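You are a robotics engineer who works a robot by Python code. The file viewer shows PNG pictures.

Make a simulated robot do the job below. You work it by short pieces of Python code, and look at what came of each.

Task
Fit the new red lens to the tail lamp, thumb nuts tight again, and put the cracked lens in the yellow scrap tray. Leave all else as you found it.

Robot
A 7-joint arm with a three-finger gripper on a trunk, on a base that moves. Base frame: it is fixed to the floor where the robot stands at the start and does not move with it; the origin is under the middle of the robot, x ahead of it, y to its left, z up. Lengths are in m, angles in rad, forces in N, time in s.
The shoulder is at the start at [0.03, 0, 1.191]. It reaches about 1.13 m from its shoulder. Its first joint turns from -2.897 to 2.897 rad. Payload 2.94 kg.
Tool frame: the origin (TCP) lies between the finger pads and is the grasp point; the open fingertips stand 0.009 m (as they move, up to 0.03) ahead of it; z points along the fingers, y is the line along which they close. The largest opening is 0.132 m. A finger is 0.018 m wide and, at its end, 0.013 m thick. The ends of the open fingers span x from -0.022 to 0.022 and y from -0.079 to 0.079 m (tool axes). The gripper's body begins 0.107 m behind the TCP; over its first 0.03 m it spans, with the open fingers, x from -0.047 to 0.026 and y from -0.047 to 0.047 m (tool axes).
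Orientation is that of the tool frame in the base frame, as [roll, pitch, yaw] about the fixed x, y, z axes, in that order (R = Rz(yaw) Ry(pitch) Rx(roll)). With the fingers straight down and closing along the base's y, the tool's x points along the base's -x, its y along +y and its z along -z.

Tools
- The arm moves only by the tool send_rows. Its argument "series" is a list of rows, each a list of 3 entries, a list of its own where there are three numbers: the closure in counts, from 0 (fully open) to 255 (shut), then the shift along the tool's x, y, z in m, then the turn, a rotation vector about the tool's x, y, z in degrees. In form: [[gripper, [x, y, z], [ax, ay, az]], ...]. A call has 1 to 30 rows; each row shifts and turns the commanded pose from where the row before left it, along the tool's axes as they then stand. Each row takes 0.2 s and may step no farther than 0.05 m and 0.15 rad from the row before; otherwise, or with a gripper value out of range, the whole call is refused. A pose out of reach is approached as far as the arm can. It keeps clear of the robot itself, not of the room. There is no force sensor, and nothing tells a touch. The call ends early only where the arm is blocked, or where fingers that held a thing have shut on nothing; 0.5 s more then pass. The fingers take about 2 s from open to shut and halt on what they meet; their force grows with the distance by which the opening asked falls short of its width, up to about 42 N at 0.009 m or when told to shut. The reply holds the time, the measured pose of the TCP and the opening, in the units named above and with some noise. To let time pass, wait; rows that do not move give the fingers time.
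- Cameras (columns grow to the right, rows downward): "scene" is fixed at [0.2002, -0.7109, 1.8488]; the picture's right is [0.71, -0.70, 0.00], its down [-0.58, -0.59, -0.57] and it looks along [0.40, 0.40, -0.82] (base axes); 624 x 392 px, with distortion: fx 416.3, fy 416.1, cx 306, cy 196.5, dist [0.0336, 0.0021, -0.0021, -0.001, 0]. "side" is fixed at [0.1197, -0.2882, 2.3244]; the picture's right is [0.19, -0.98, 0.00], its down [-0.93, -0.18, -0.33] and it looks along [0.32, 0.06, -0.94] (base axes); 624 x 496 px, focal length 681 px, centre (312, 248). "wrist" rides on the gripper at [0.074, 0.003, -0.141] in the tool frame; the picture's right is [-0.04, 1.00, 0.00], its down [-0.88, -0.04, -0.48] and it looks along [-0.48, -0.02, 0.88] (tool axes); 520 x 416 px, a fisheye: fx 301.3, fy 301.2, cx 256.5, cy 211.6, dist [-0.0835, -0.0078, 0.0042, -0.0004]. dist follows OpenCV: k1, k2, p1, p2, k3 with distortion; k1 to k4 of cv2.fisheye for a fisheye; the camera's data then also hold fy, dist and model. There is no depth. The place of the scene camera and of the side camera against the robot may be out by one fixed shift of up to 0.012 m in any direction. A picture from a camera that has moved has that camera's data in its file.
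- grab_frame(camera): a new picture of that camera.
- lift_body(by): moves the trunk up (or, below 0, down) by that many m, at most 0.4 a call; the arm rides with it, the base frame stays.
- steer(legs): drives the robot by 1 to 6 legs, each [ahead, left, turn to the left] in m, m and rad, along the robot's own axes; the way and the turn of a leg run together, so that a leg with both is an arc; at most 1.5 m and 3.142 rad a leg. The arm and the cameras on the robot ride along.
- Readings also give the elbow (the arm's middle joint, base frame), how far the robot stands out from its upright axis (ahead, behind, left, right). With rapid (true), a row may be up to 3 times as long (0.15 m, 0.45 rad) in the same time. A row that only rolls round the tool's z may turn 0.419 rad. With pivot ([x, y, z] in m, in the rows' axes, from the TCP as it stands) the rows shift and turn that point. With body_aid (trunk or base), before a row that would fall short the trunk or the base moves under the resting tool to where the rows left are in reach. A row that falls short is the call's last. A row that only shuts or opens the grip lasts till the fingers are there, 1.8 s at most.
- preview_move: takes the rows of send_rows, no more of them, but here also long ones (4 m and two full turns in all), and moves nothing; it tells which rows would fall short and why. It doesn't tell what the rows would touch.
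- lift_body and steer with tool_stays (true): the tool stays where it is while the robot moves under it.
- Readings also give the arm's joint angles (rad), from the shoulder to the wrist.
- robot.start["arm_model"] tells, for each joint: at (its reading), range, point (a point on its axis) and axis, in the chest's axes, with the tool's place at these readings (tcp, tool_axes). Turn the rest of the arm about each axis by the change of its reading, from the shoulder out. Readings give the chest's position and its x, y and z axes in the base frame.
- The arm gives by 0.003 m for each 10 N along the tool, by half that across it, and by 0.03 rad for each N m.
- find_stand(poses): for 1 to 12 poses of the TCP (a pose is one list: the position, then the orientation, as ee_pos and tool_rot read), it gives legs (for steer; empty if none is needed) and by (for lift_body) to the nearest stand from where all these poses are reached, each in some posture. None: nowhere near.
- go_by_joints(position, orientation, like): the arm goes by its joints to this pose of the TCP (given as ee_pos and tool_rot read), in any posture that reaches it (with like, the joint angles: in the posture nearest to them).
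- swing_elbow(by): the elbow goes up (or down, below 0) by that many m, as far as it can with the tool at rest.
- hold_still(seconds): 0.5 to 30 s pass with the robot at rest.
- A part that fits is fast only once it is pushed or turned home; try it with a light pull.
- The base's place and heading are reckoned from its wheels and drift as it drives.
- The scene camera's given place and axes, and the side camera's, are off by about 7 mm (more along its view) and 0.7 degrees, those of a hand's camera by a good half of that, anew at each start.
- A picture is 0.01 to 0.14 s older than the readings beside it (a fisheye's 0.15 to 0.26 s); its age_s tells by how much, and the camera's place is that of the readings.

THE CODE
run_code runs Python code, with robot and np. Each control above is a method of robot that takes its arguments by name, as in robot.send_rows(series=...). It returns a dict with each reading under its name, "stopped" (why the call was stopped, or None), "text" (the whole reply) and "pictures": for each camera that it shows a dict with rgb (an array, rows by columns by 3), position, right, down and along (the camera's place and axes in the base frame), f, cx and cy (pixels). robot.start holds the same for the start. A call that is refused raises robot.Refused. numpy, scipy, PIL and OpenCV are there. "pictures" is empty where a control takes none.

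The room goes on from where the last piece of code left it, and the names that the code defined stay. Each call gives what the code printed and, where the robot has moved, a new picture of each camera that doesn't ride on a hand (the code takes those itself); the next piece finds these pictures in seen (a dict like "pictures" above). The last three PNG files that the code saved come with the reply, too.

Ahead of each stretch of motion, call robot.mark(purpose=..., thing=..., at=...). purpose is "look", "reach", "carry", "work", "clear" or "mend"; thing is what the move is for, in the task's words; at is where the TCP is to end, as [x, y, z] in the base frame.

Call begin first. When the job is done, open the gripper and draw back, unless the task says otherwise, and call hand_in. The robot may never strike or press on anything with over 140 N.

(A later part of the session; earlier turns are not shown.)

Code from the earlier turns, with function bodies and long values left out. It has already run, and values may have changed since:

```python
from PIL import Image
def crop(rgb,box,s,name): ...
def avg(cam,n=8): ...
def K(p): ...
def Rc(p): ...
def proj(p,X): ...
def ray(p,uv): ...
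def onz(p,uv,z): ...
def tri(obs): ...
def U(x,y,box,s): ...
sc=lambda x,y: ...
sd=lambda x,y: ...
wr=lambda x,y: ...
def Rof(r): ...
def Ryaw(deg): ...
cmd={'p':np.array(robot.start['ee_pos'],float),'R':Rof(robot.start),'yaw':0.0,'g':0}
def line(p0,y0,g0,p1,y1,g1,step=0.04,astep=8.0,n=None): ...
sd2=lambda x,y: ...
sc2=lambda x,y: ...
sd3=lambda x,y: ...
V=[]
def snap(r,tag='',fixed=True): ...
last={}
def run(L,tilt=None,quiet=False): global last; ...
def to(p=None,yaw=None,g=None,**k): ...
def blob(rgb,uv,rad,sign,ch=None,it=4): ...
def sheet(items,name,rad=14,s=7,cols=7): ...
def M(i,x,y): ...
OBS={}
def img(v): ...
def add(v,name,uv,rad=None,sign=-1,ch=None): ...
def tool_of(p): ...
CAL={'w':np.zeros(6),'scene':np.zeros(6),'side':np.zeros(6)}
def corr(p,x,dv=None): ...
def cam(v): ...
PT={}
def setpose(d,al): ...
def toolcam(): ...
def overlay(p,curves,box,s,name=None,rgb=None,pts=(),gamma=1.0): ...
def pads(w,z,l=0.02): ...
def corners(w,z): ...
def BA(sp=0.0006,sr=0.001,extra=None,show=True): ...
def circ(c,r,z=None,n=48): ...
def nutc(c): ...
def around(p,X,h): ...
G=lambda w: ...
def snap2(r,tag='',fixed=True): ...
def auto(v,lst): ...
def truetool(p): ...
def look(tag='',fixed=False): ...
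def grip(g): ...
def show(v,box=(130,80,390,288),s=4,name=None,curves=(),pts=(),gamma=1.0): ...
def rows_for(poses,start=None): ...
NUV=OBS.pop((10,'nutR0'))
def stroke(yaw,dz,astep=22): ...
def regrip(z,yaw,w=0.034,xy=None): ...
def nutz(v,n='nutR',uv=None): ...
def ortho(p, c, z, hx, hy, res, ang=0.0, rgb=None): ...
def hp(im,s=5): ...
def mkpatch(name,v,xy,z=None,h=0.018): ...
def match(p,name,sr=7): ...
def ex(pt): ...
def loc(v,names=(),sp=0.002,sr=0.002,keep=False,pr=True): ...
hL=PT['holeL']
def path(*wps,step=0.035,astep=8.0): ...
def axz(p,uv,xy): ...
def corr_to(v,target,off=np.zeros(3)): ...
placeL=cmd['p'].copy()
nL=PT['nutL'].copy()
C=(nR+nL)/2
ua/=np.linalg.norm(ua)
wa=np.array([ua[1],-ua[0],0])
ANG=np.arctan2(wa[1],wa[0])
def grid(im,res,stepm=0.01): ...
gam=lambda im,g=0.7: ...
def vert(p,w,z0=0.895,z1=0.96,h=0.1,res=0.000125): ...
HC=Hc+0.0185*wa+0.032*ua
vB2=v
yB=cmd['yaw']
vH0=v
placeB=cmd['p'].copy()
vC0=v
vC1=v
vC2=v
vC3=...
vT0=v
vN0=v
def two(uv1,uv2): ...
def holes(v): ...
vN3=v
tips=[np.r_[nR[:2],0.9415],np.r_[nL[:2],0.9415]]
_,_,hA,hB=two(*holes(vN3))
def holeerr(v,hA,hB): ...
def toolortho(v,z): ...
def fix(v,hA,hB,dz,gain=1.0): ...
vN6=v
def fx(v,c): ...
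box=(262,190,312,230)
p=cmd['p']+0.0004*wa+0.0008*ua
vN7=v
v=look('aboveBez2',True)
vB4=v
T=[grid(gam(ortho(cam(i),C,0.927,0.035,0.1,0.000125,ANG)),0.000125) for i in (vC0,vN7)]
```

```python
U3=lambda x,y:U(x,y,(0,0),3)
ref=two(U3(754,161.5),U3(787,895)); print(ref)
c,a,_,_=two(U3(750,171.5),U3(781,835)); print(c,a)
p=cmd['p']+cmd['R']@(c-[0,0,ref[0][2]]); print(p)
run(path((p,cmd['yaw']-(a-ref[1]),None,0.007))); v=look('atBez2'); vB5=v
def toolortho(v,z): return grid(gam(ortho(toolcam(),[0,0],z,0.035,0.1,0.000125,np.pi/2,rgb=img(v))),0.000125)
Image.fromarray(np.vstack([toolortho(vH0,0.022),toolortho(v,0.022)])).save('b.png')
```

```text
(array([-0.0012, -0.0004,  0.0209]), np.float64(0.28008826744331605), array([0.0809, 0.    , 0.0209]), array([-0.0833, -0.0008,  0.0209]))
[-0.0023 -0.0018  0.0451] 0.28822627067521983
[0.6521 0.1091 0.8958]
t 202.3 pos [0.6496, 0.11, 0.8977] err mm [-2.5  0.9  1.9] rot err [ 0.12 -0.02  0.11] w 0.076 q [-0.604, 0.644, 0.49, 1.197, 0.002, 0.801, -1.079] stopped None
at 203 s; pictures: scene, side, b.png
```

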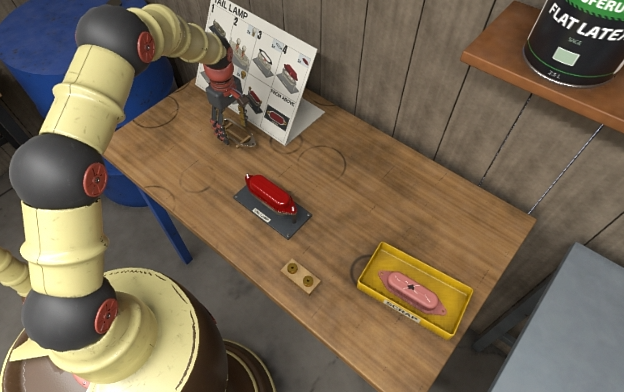

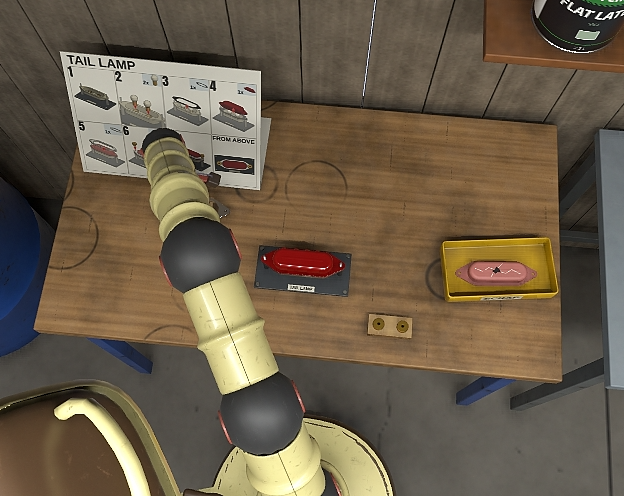

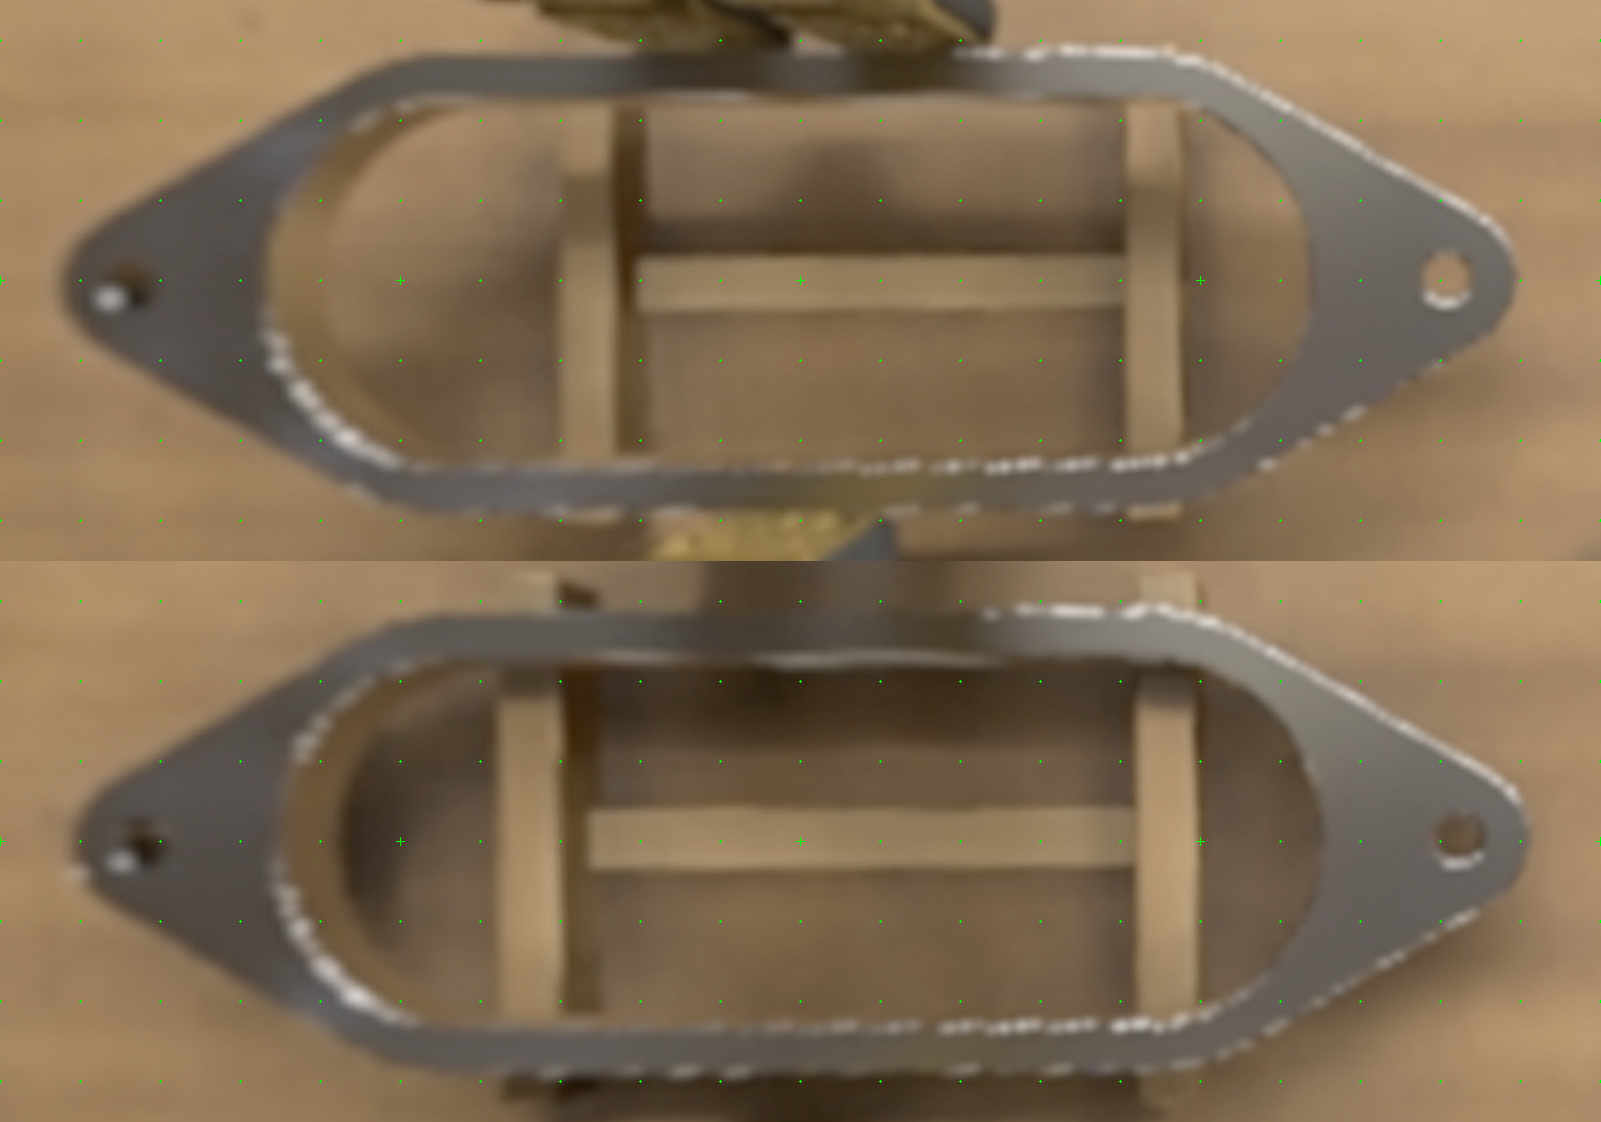

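```python
grip(G(0.052)); assert 0.055<last['width']<0.06
robot.mark(purpose='carry',thing='bezel of the tail lamp',at=[float(C[0]),float(C[1]),0.957])
p0=cmd['p'].copy()
run(path((p0+[0,0,0.012],None,None,0.006),(p0+[0,0,0.06],None,None,0.024))); vB6=snap2(last,'bezAir',False)
run(path(([HC[0]-0.02,HC[1]-0.055,1.0],),([C[0]+0.006,C[1]+0.016,1.004],),([C[0]+0.001,C[1]+0.0015,0.984],None,None,0.009))); v=look('bezOver',True); loc(v,['sFR','sNR']); vB7=v
Image.fromarray(np.vstack([toolortho(vH0,0.022),toolortho(vB6,0.022),toolortho(v,0.022)])).save('b.png')
```

```text
t 204.3 pos [0.65, 0.1088, 0.8987] err mm [-2.1 -0.3  2.9] rot err [ 0.   -0.03  0.11] w 0.0573 q [-0.604, 0.644, 0.49, 1.197, 0.002, 0.803, -1.079] stopped None
t 205.6 pos [0.6503, 0.1081, 0.959] err mm [-1.8 -1.   3.2] rot err [-0.14  0.25  0.17] w 0.0573 q [-0.604, 0.572, 0.457, 1.218, 0.002, 0.892, -1.079] stopped None
t 208.7 pos [0.5553, -0.1731, 0.9856] err mm [-2.7 -0.5  1.6] rot err [-0.11 -0.05  0.11] w 0.0573 q [-0.227, 0.079, 0.634, 1.763, 0.002, 0.663, -1.457] stopped None
view 73 tcp [ 0.5563 -0.1725  0.9858] vs cmd [-1.7  0.1  1.8] rot [-0.05  0.03  0.03] n 5 maxres 0.2
at 209 s; pictures: scene, side, b.png
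```

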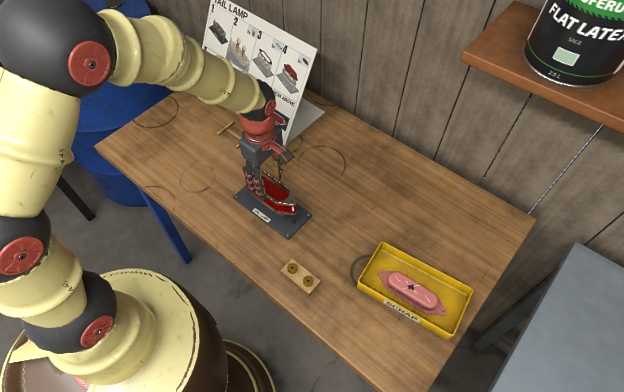

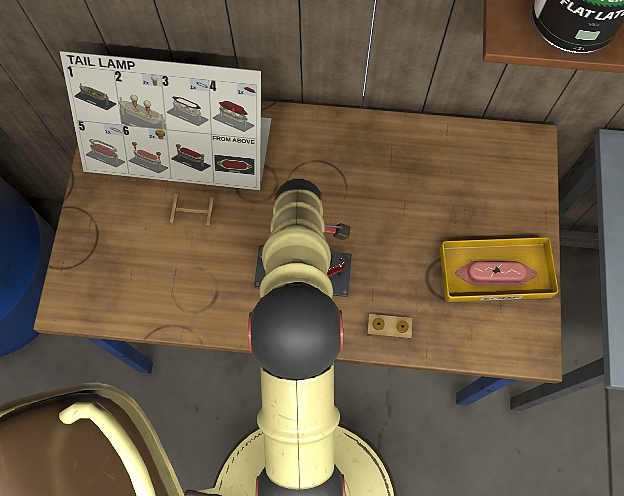

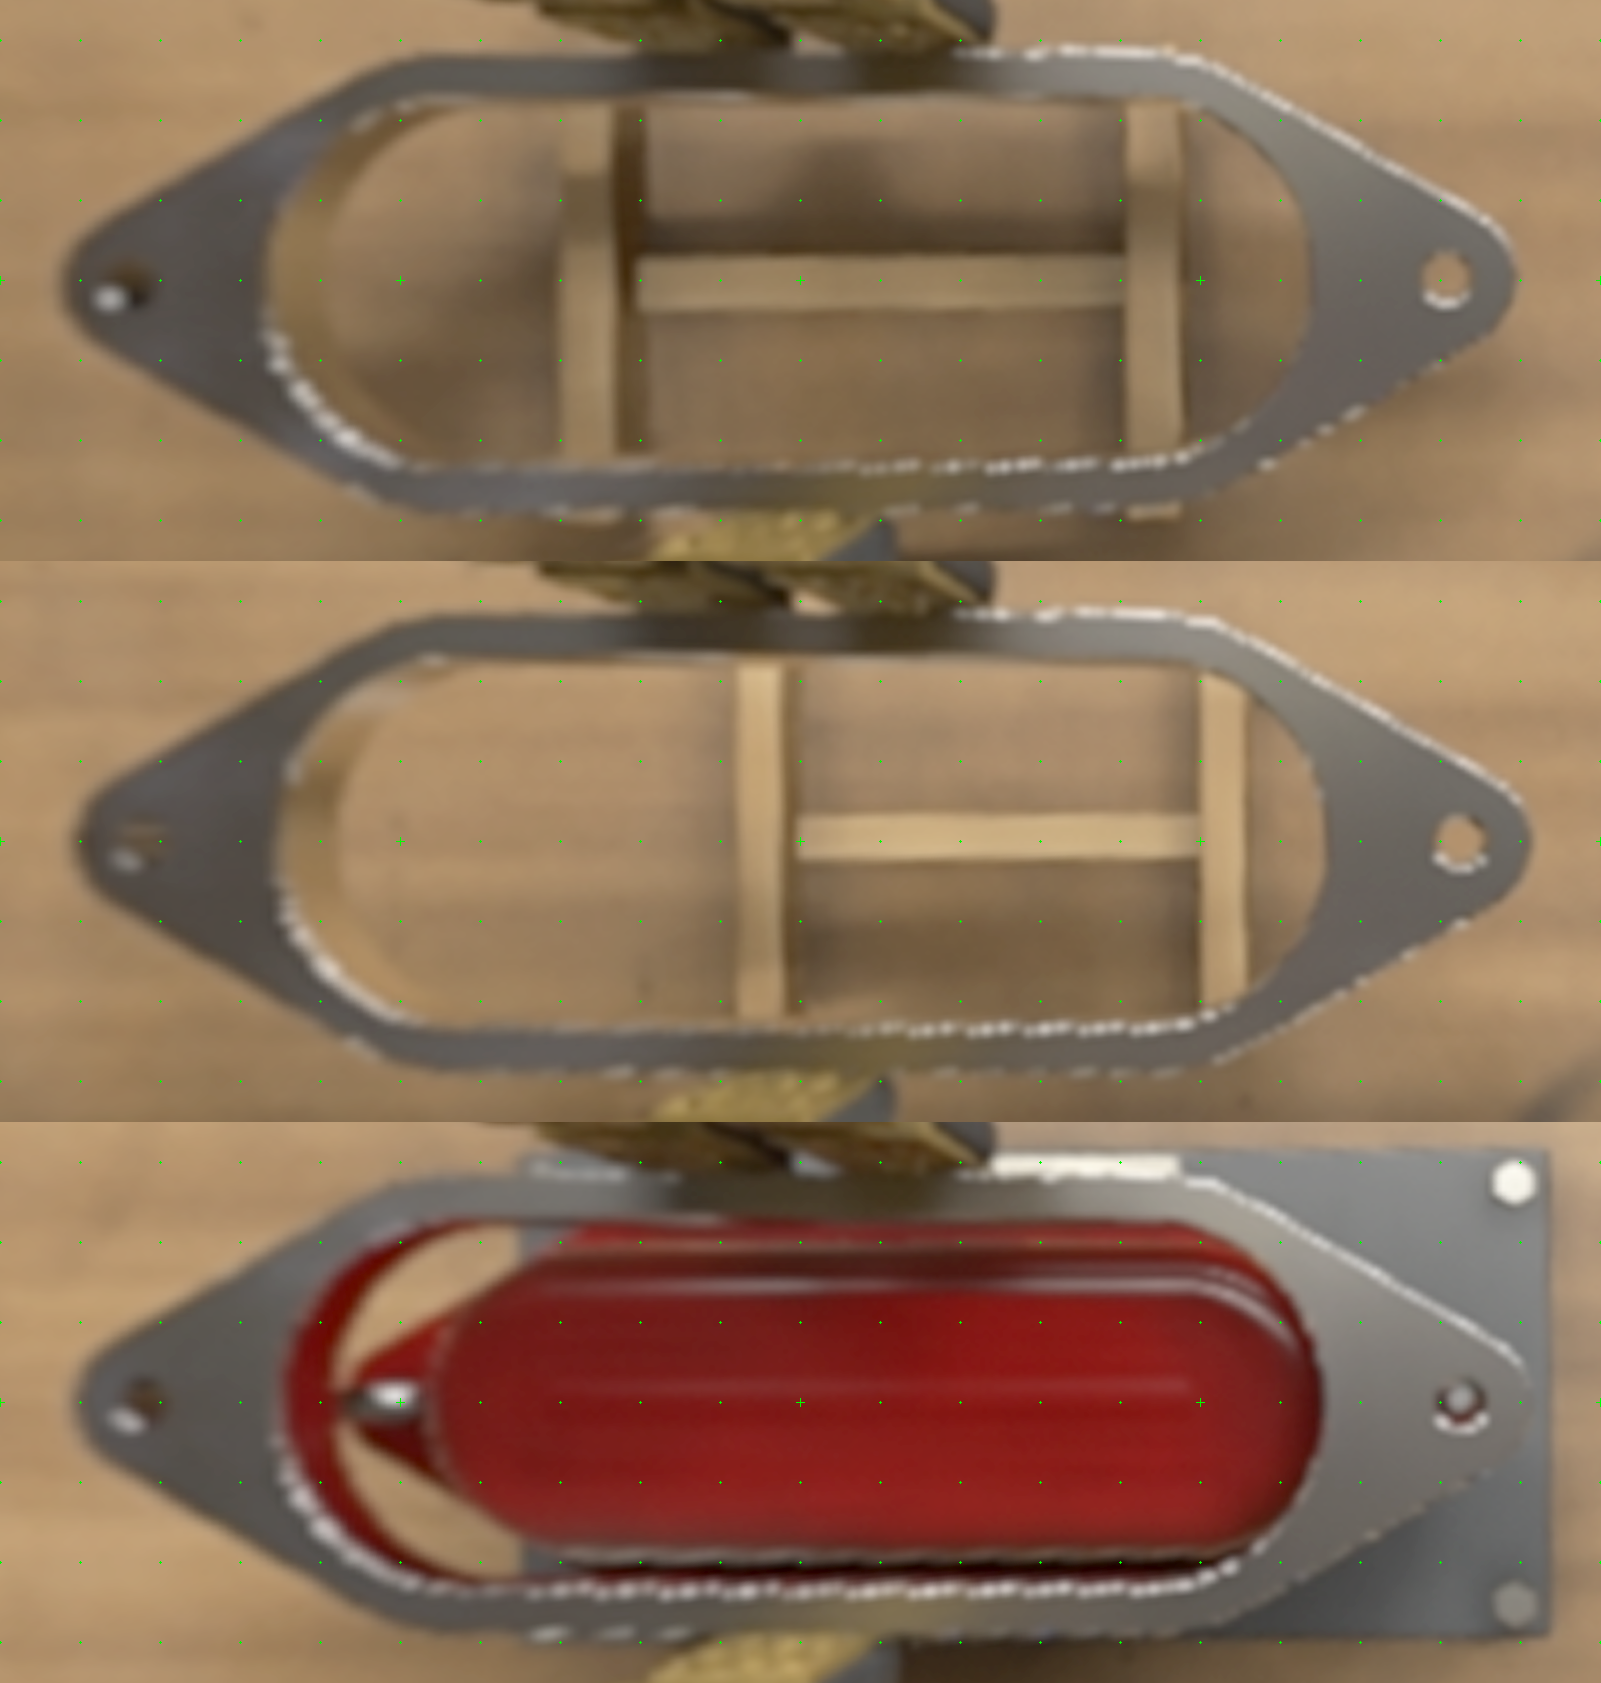

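```python
bA=np.array([0.08256,-0.0002,0.022]); bB=np.array([-0.08164,-0.0005,0.022])
p,y,e=fix(vB7,bA,bB,0.0115)
run(path((p,y,None,0.003))); v=look('bezNear'); loc(v,['sFR','sNR'])
p,y,e=fix(v,bA,bB,0.009,0.9); print(e)
if e>0.0007:
    run([(p,y,cmd['g'])]); v=look('bezNear2'); loc(v,['sFR','sNR'])
p,y,e=fix(v,bA,bB,0.004,0.8); print(e)
if e<0.0008:
    run(path((p,y,None,0.0018))); v=look('bezEnter'); loc(v,['sFR','sNR']); holeerr(v,bA,bB)
Image.fromarray(np.vstack([toolortho(vB7,0.022),toolortho(v,0.022)])).save('b.png')
```

```text
R hole (w,u,z) mm [ 0.09  0.77 22.37]  L hole [-0.39  0.75 22.25]
t 210.3 pos [0.5568, -0.1734, 0.9739] err mm [-1.4 -0.1  0.7] rot err [-0.12  0.08  0.28] w 0.0573 q [-0.223, 0.096, 0.644, 1.758, 0.002, 0.642, -1.461] stopped None
view 74 tcp [ 0.5567 -0.1737  0.9745] vs cmd [-1.5 -0.4  1.4] rot [-0.05  0.05  0.15] n 5 maxres 0.2
R hole (w,u,z) mm [ 0.38 -0.45 11.12]  L hole [ 0.04 -0.47 10.98]
0.0005839574866946943
R hole (w,u,z) mm [ 0.38 -0.45 11.12]  L hole [ 0.04 -0.47 10.98]
0.0005839574866946943
t 211.9 pos [0.557, -0.1719, 0.9647] err mm [-1.   1.1 -1.4] rot err [-0.12  0.08  0.37] w 0.0573 q [-0.225, 0.106, 0.653, 1.754, 0.002, 0.627, -1.457] stopped None
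view 75 tcp [ 0.5566 -0.1729  0.9667] vs cmd [-1.4  0.1  0.6] rot [-0.1   0.03  0.15] n 5 maxres 0.2
R hole (w,u,z) mm [0.18 0.4  3.39]  L hole [0.09 0.38 3.1 ]
at 212 s; pictures: scene, side, b.png
```

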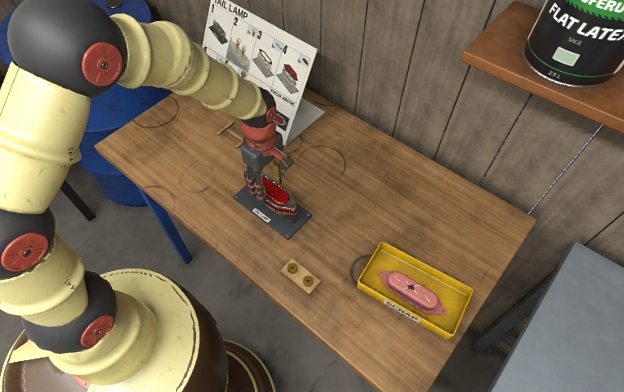

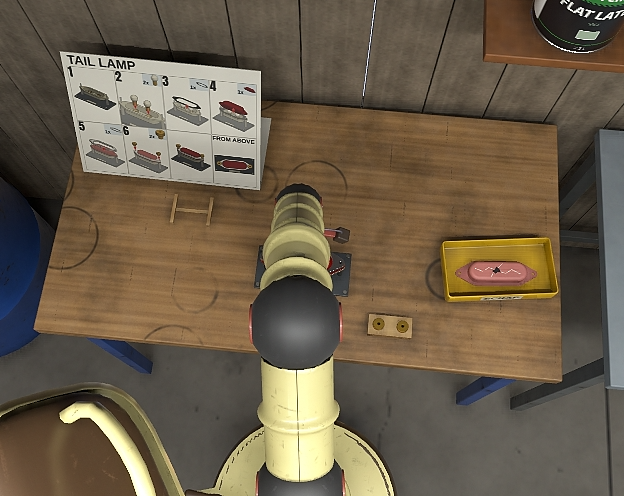

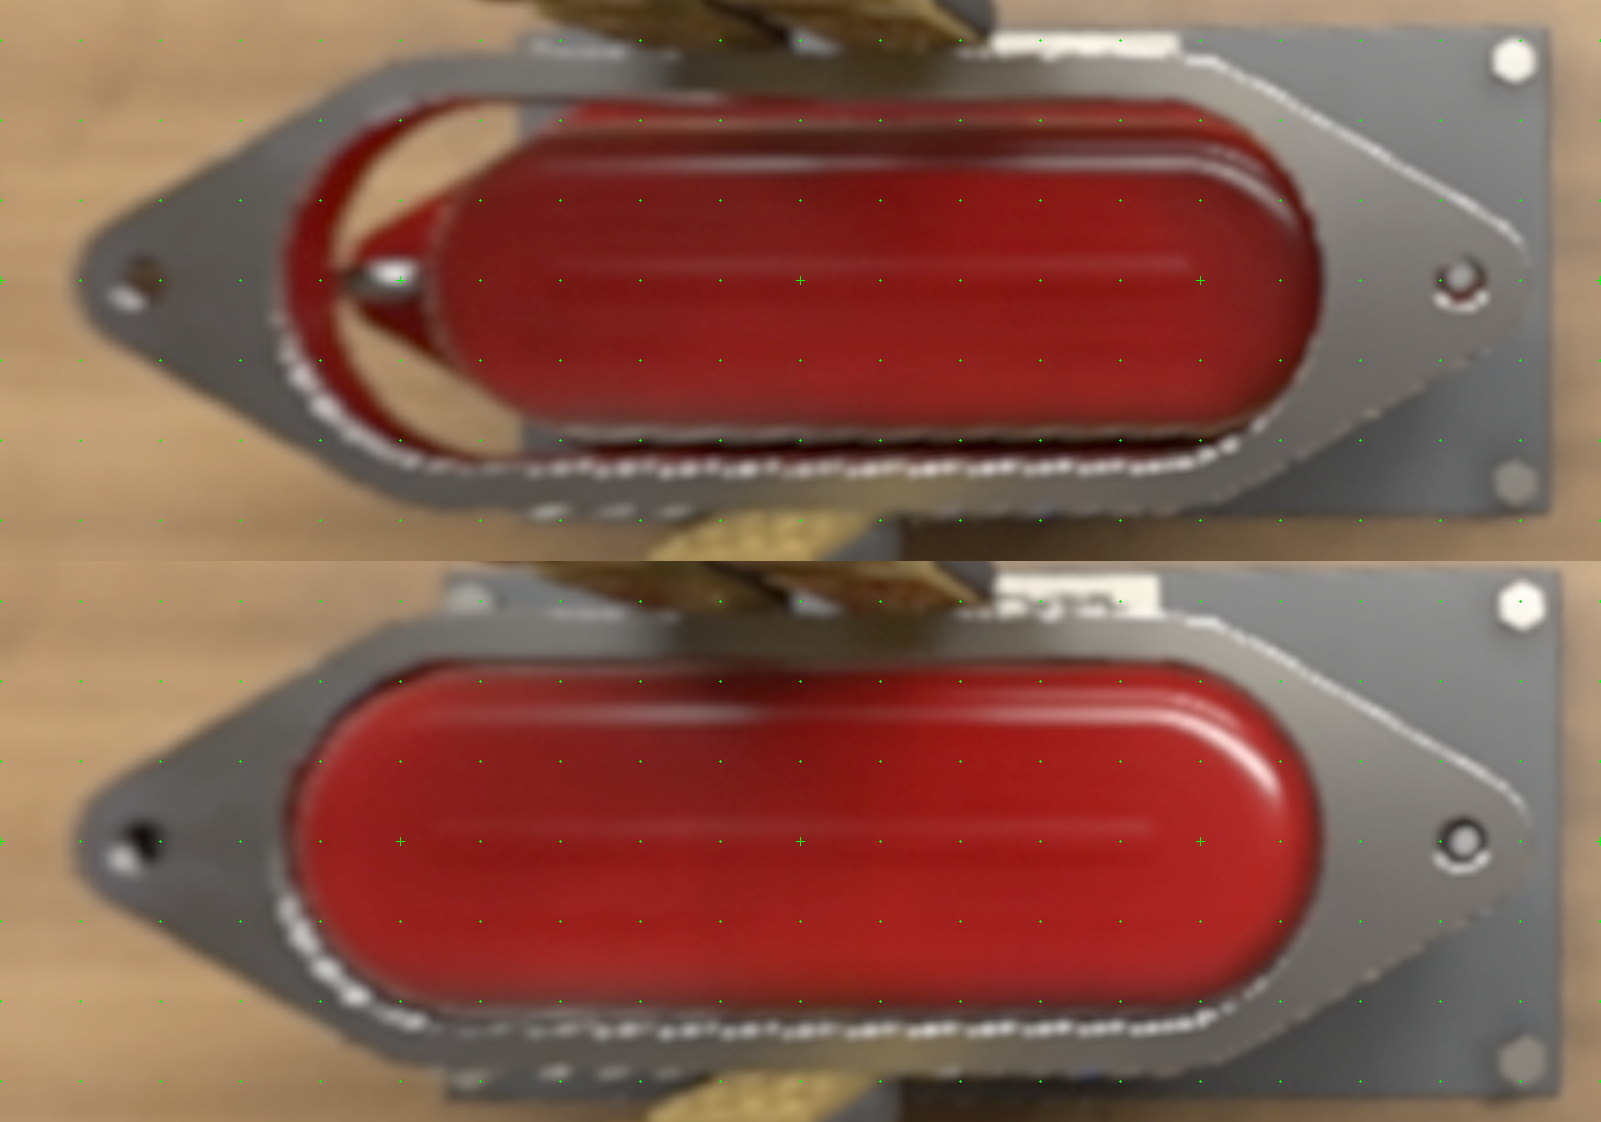

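```python
run(path((cmd['p']-[0,0.0002,0.0125],None,None,0.0025))); v=look('bezHome',True); loc(v,['sFR','sNR']); holeerr(v,bA,bB); vB8=v
T=[grid(gam(ortho(cam(i),C,0.935,0.035,0.1,0.000125,ANG)),0.000125) for i in (vB2,vB8)]
Image.fromarray(np.vstack(T)).save('a.png')
```

```text
t 213.8 pos [0.5568, -0.1726, 0.9562] err mm [-1.2  0.6  2.6] rot err [0.03 0.27 0.31] w 0.0573 q [-0.225, 0.126, 0.66, 1.745, 0.002, 0.613, -1.457] stopped None
view 76 tcp [ 0.5571 -0.1731  0.9562] vs cmd [-0.9  0.1  2.6] rot [-0.1   0.17  0.19] n 5 maxres 0.3
R hole (w,u,z) mm [ 0.71  0.14 -7.15]  L hole [ 0.51  0.12 -7.39]
at 214 s; pictures: scene, side, a.png
```

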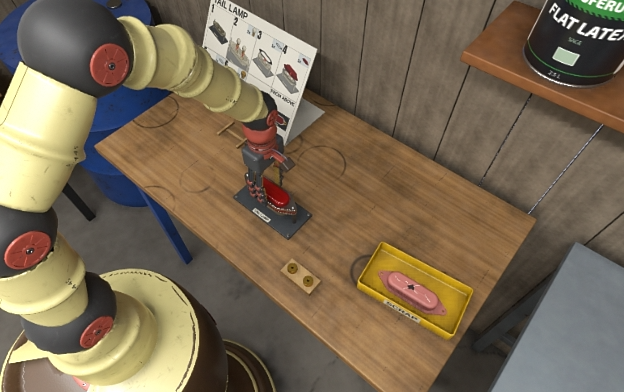

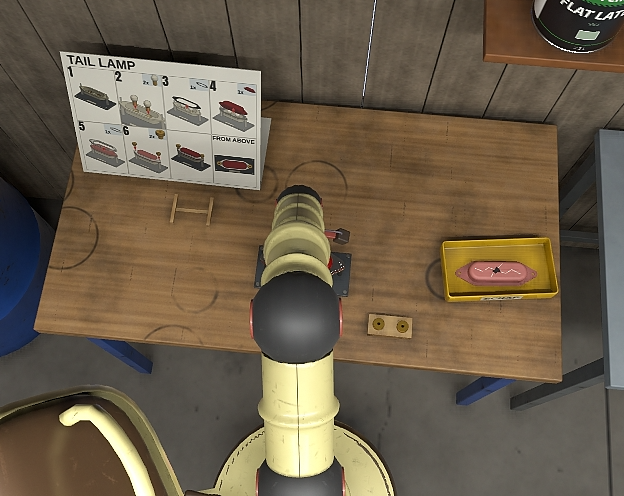

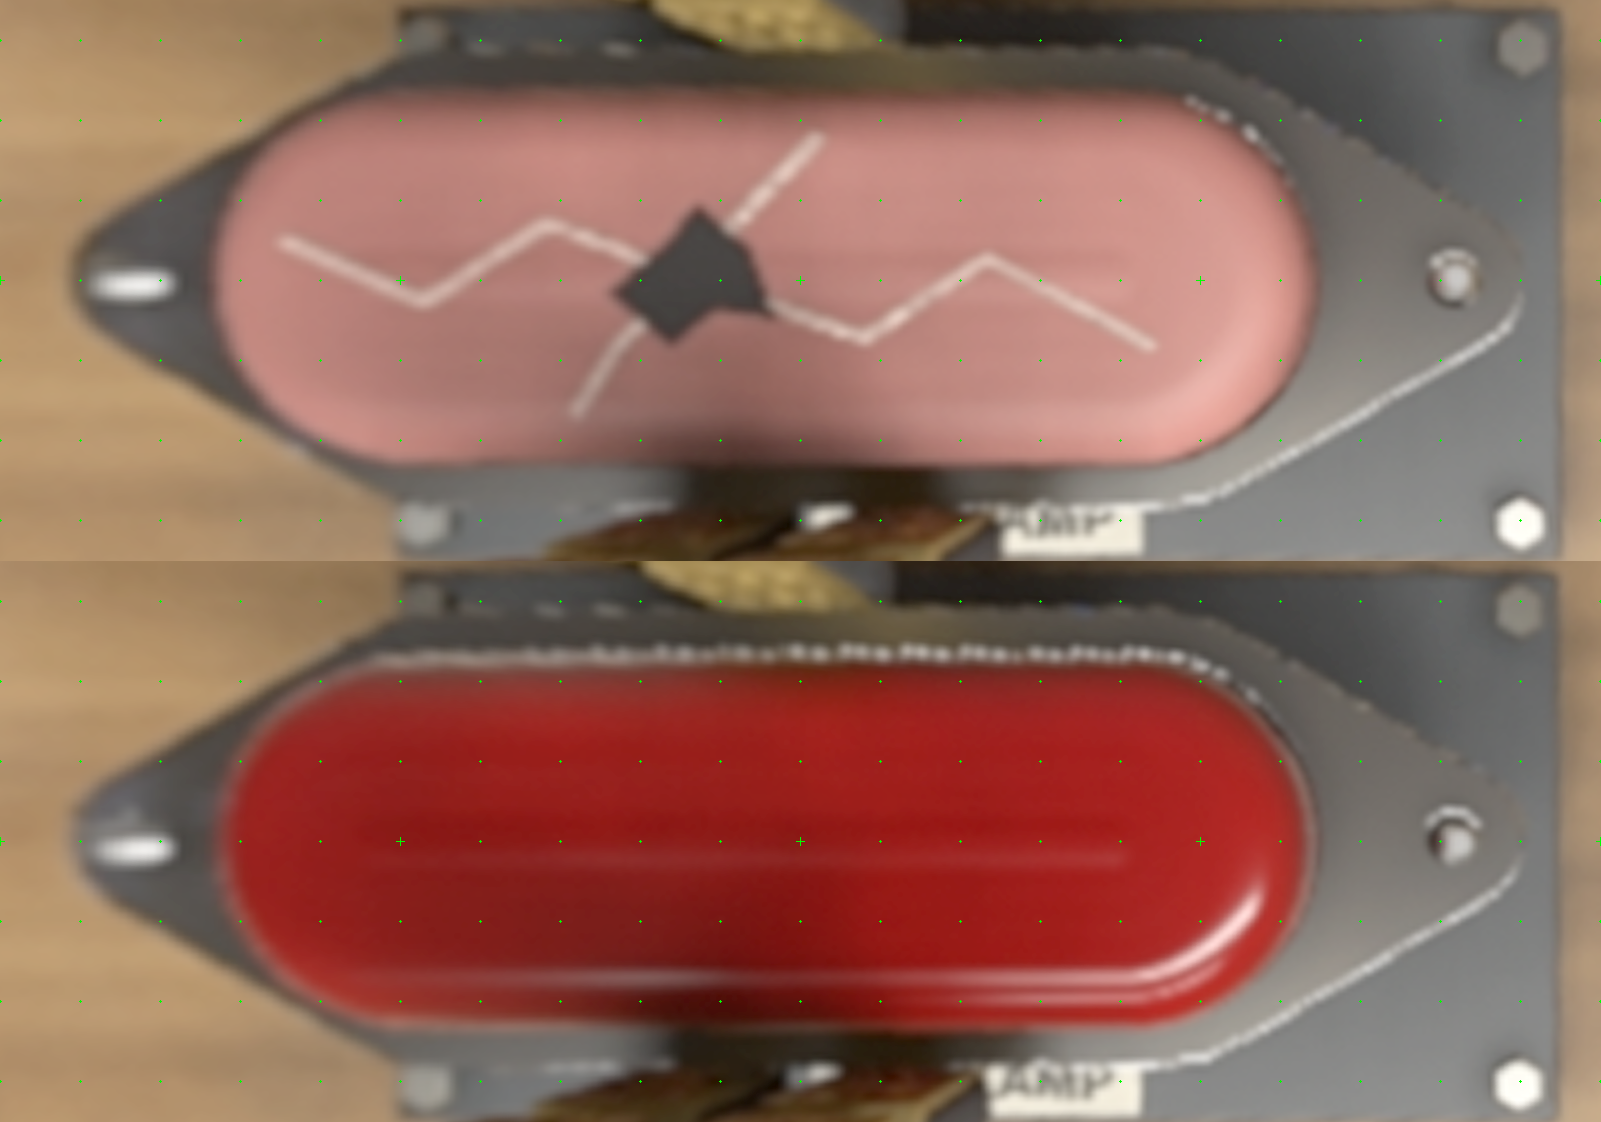

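```python
robot.mark(purpose='clear',thing='bezel of the tail lamp',at=[float(C[0]),float(C[1]),1.0])
p=cmd['p']+[0,0,0.0015]
run([(p,cmd['yaw'],G(0.076)),(p,cmd['yaw'],G(0.076)),(p,cmd['yaw'],G(0.076)),(p,cmd['yaw'],G(0.076))]); assert last['width']>0.07
run(path((p+[0,0,0.04],None,None,0.014)))
vB9=snap2(last,'leftBez',False)
robot.mark(purpose='reach',thing='left thumb nut',at=[float(hL[0]),float(hL[1]),0.911])
run(path((cmd['p']+[-0.012,-0.025,0.012],None,G(0.04)),([0.48,-0.325,0.99],96),([placeL[0],placeL[1],0.955],None,None,0.026),([placeL[0],placeL[1],0.93],None,None,0.013))); v=look('aboveNutL',True); loc(v); vP0=v
show(v,(0,0,520,416),3,'a.png',pts=list(PT.values()));
overlay(fx(v,'side'),[],(245,230,365,305),8,'b.png',gamma=0.7);
```

```text
t 215.2 pos [0.5567, -0.1737, 0.9561] err mm [-1.3 -0.5  1. ] rot err [0.17 0.05 0.26] w 0.0759 q [-0.222, 0.12, 0.663, 1.751, 0.007, 0.604, -1.466] stopped None
t 216.3 pos [0.5544, -0.1729, 0.9971] err mm [-3.6  0.3  2. ] rot err [0.17 0.05 0.26] w 0.0759 q [-0.222, 0.065, 0.623, 1.768, 0.007, 0.681, -1.464] stopped None
t 218.7 pos [0.4638, -0.3579, 0.9326] err mm [-2.2 -0.1  2.6] rot err [ 0.16  0.17 -0.22] w 0.0403 q [0.199, -0.031, 0.756, 1.965, 0.01, 0.452, -1.89] stopped None
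view 78 tcp [ 0.4646 -0.3577  0.9318] vs cmd [-1.4  0.1  1.8] rot [ 0.08  0.13 -0.17] n 4 maxres 0.3
at 219 s; pictures: scene, side, a.png, b.png
```

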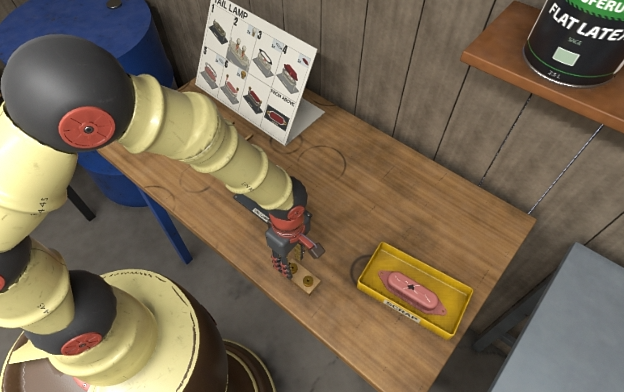

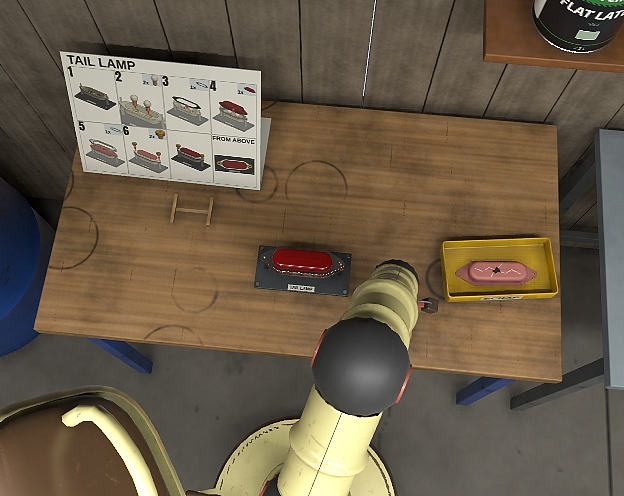

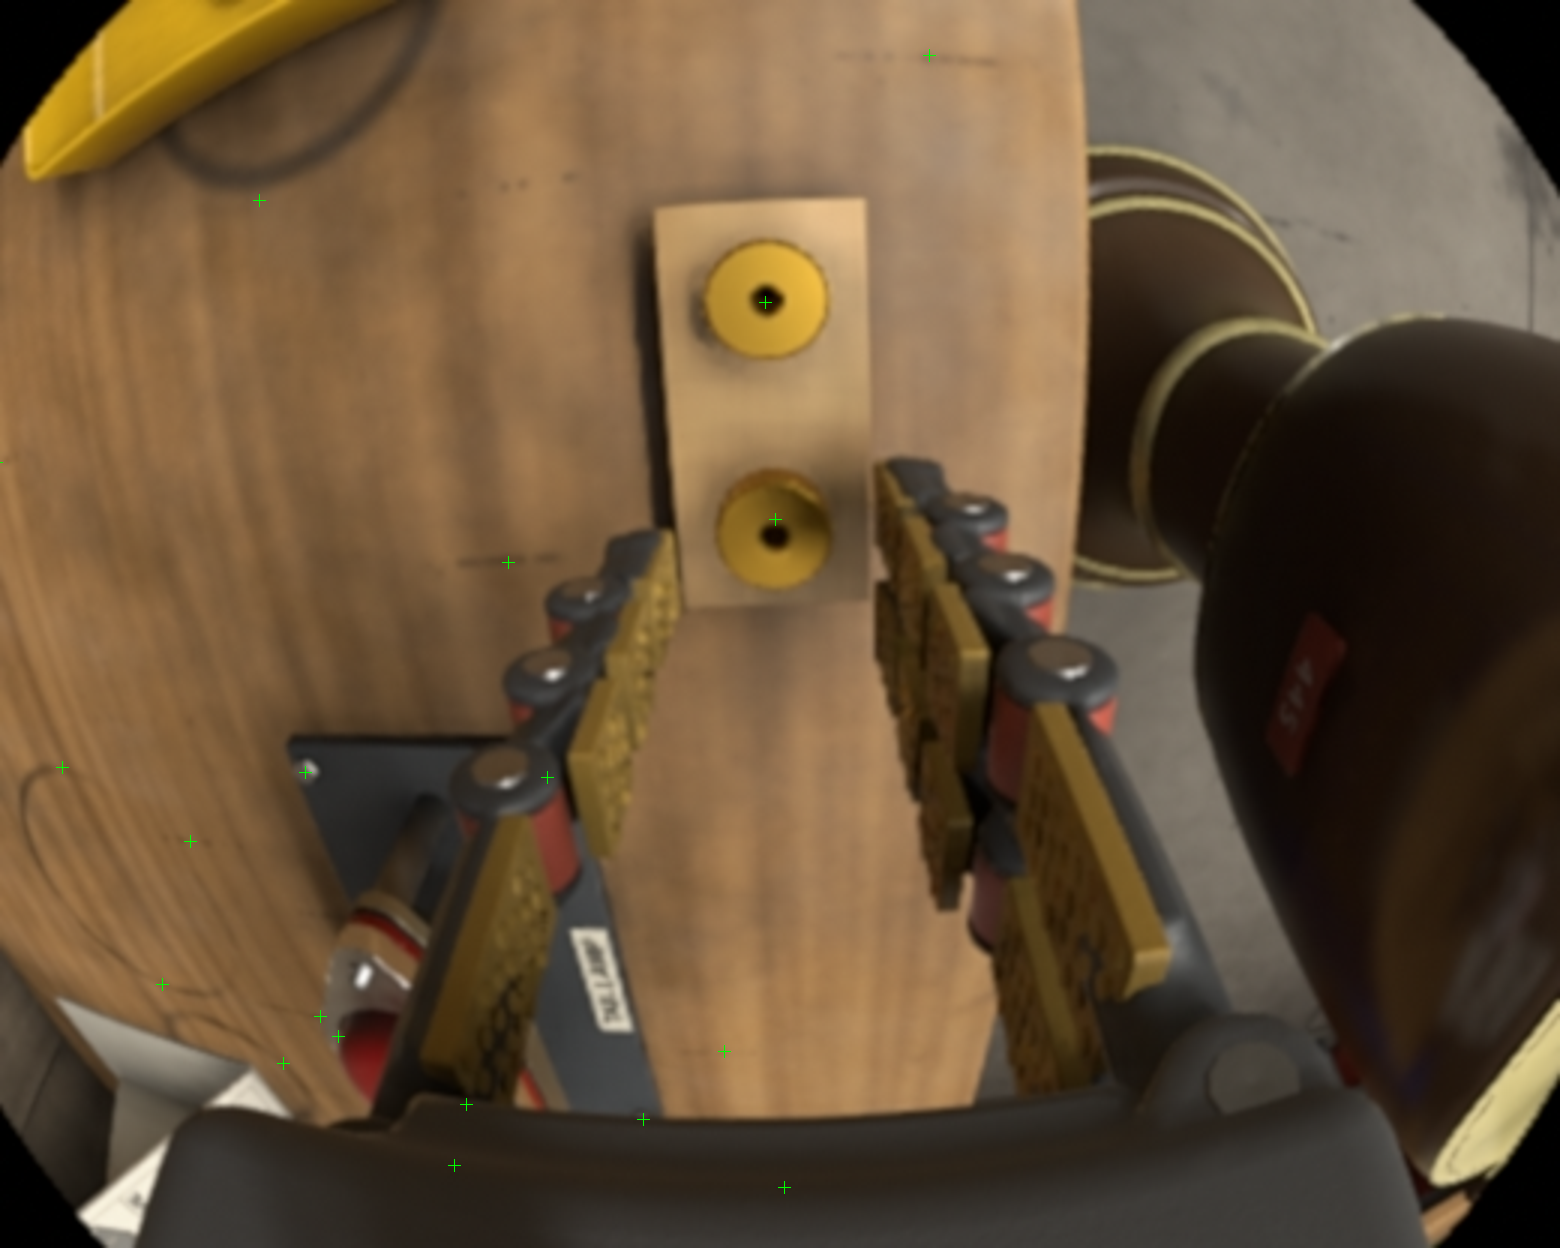

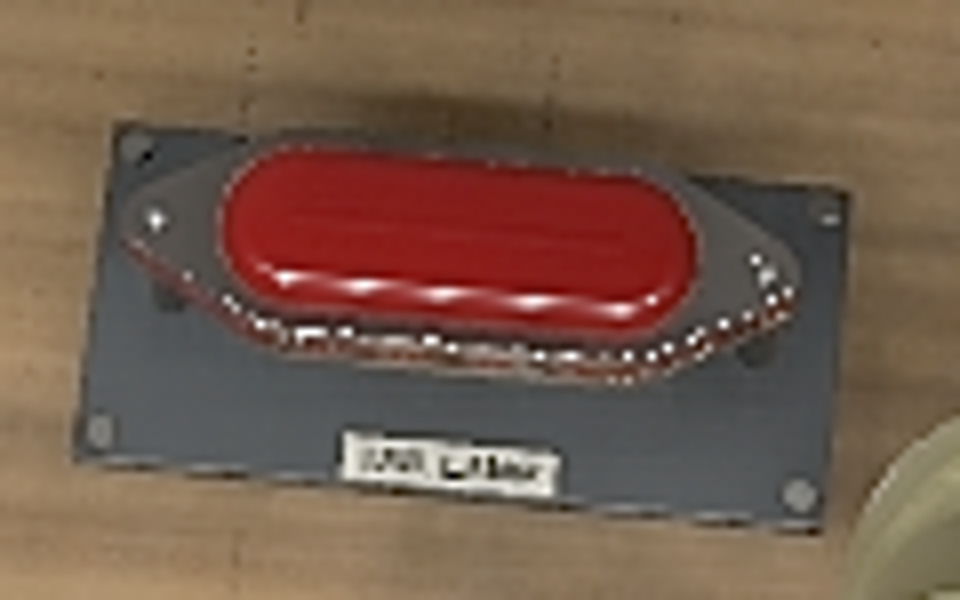

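```python
ZN=0.8884
def pick_nut(v,uv):
    X=onz(cam(v),blob(img(v),uv,7,-1),ZN); print('nut',X)
    p=corr_to(v,X,np.array([0,0.0003,0.0224]))
    run(path((p,None,None,0.007))); v=look('atNut'); t,R=loc(v)
    X=onz(cam(v),blob(img(v),proj(cam(v),X)[0],7,-1),ZN); print('nut',X,R.T@(X-t))
    p=corr_to(v,X,np.array([0,0.0003,0.0224])); d=np.linalg.norm(p-cmd['p'])
    if not 0.0007<d<0.005: p=cmd['p'].copy(); L=[]
    else: L=[(p,cmd['yaw'],cmd['g'])]
    run(L+[(p,cmd['yaw'],255)]); v=snap2(last,'gripNut',False); t,R=loc(v)
    u=blob(img(v),NUV,7,-1); X=onz(cam(v),u,ZN); print(u,'in tool',R.T@(X-t)); return v,R.T@(X-t)
XR=onz(cam(vP0),blob(img(vP0),U3(767,299),8,-1),ZN); print(XR)
vP1,ntL=pick_nut(vP0,U3(775,535))
Image.fromarray(np.hstack([show(i,(219,145,299,235),7) for i in (44,vP1)])).save('b.png')
```

```text
[ 0.4691 -0.4098  0.8884]
nut [ 0.4645 -0.3588  0.8884]
t 220.3 pos [0.465, -0.3584, 0.9096] err mm [-1.2  0.5  0.6] rot err [ 0.16  0.17 -0.22] w 0.0403 q [0.201, 0.005, 0.782, 1.946, 0.01, 0.407, -1.892] stopped None
view 79 tcp [ 0.4654 -0.3593  0.91  ] vs cmd [-0.8 -0.4  1. ] rot [ 0.01  0.02 -0.09] n 3 maxres 0.2
nut [ 0.4648 -0.3593  0.8884] [-0.      0.0006  0.0216]
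t 222.4 pos [0.4631, -0.3586, 0.9092] err mm [-2.8  0.3 -0.6] rot err [0.17 0.05 0.29] w 0.0241 q [0.202, 0.002, 0.782, 1.95, 0.009, 0.405, -1.901] stopped None
view 80 tcp [ 0.4638 -0.3588  0.9109] vs cmd [-2.1  0.   1. ] rot [-0.01  0.05  0.14] n 4 maxres 0.5
[259.3063 193.0524] in tool [0.0001 0.0008 0.0225]
at 222 s; pictures: scene, side, b.png
```

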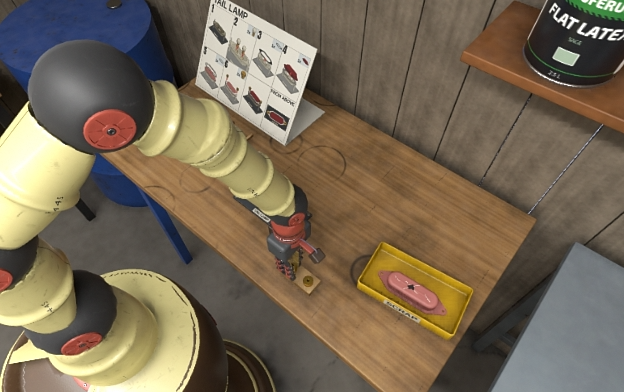

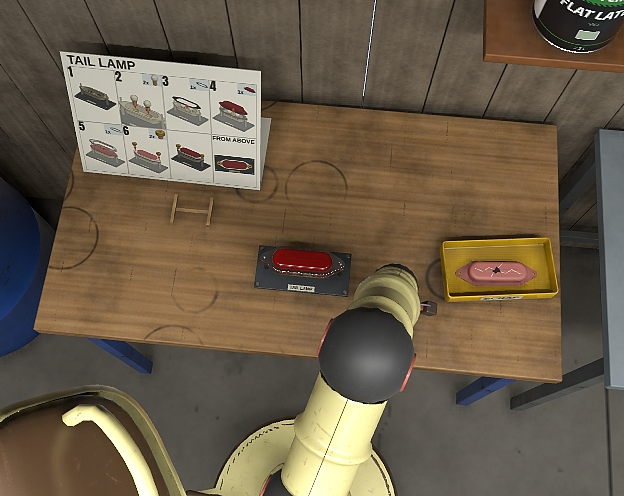

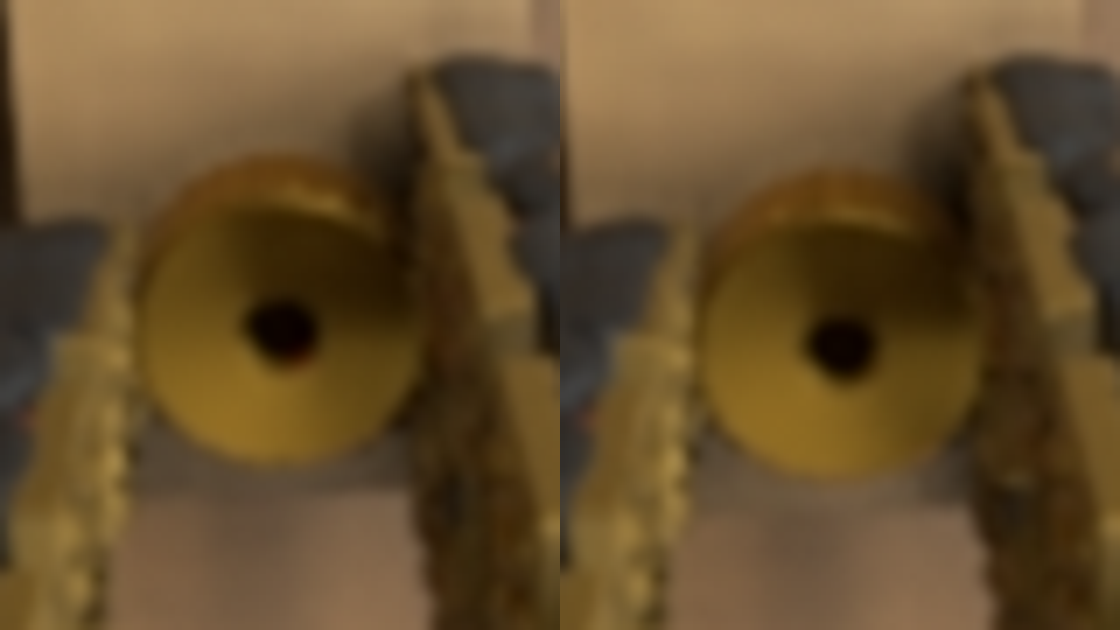

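```python
robot.mark(purpose='carry',thing='left thumb nut',at=[float(nL[0]),float(nL[1]),0.985])
p0=cmd['p'].copy()
run(path((p0+[0,0,0.02],None,None,0.007),(p0+[0,0,0.06],None,None,0.02),([0.478,-0.32,1.02],112),([nL[0]-0.0003,nL[1]-0.0003,1.026],183))); v=look('overStudL',True); vP2=v
def addpatches(v,uvs,pre):
    for k,uv in enumerate(uvs):
        X=onz(cam(v),uv,PT['tA'][2]); nm='x%s%d'%(pre,k); mkpatch(nm,v,X[:2],X[2]); OBS.pop((v,nm))
addpatches(34,[wr(172,410),wr(325,440),wr(215,575),wr(555,80),wr(165,270),wr(235,355),wr(720,120)],'a')
LL=['sFR','sFL','holeL']
for i in (34,38,41): t,R=loc(i,LL); print(nutz(i,'nutL'))
t,R=loc(v,LL); u=blob(img(v),NUV,7,-1); ntL=onz(toolcam(),u,0.0225); print(u,ntL,t+R@ntL-nL)
show(v,(0,0,520,416),2,'a.png',pts=list(PT.values()));
Image.fromarray(np.hstack([show(i,(219,135,299,225),9,pts=[np.r_[nL[:2],0.941]]) for i in (41,v)])).save('b.png')
```

```text
t 226.4 pos [0.5461, -0.0911, 1.0278] err mm [-2.6  1.6  1.8] rot err [0.37 0.19 0.09] w 0.0241 q [-0.384, 0.065, 0.578, 1.737, 0.007, 0.759, -2.826] stopped None
view 34 tcp [ 0.5495 -0.0922  0.982 ] vs cmd [1.1 0.8 0.3] rot [ 0.12 -0.15 -0.22] n 10 maxres 0.3
[ 0.549  -0.0924  0.9599]
view 38 tcp [ 0.5488 -0.0922  0.9855] vs cmd [ 0.5  0.8 -1.2] rot [ 0.01 -0.05 -0.12] n 10 maxres 0.2
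[ 0.549  -0.0925  0.9623]
view 41 tcp [ 0.5476 -0.0933  1.0277] vs cmd [-0.7 -0.3  0.4] rot [-0.21  0.02 -0.13] n 10 maxres 0.3
[ 0.549  -0.0937  1.007 ]
view 81 tcp [ 0.5475 -0.0913  1.0276] vs cmd [-1.2  1.4  1.6] rot [-0.02 -0.03  0.05] n 10 maxres 0.2
[258.6149 194.7762] [-0.001   0.0004  0.0225] [-0.0025  0.0007  0.046 ]
at 227 s; pictures: scene, side, a.png, b.png
```

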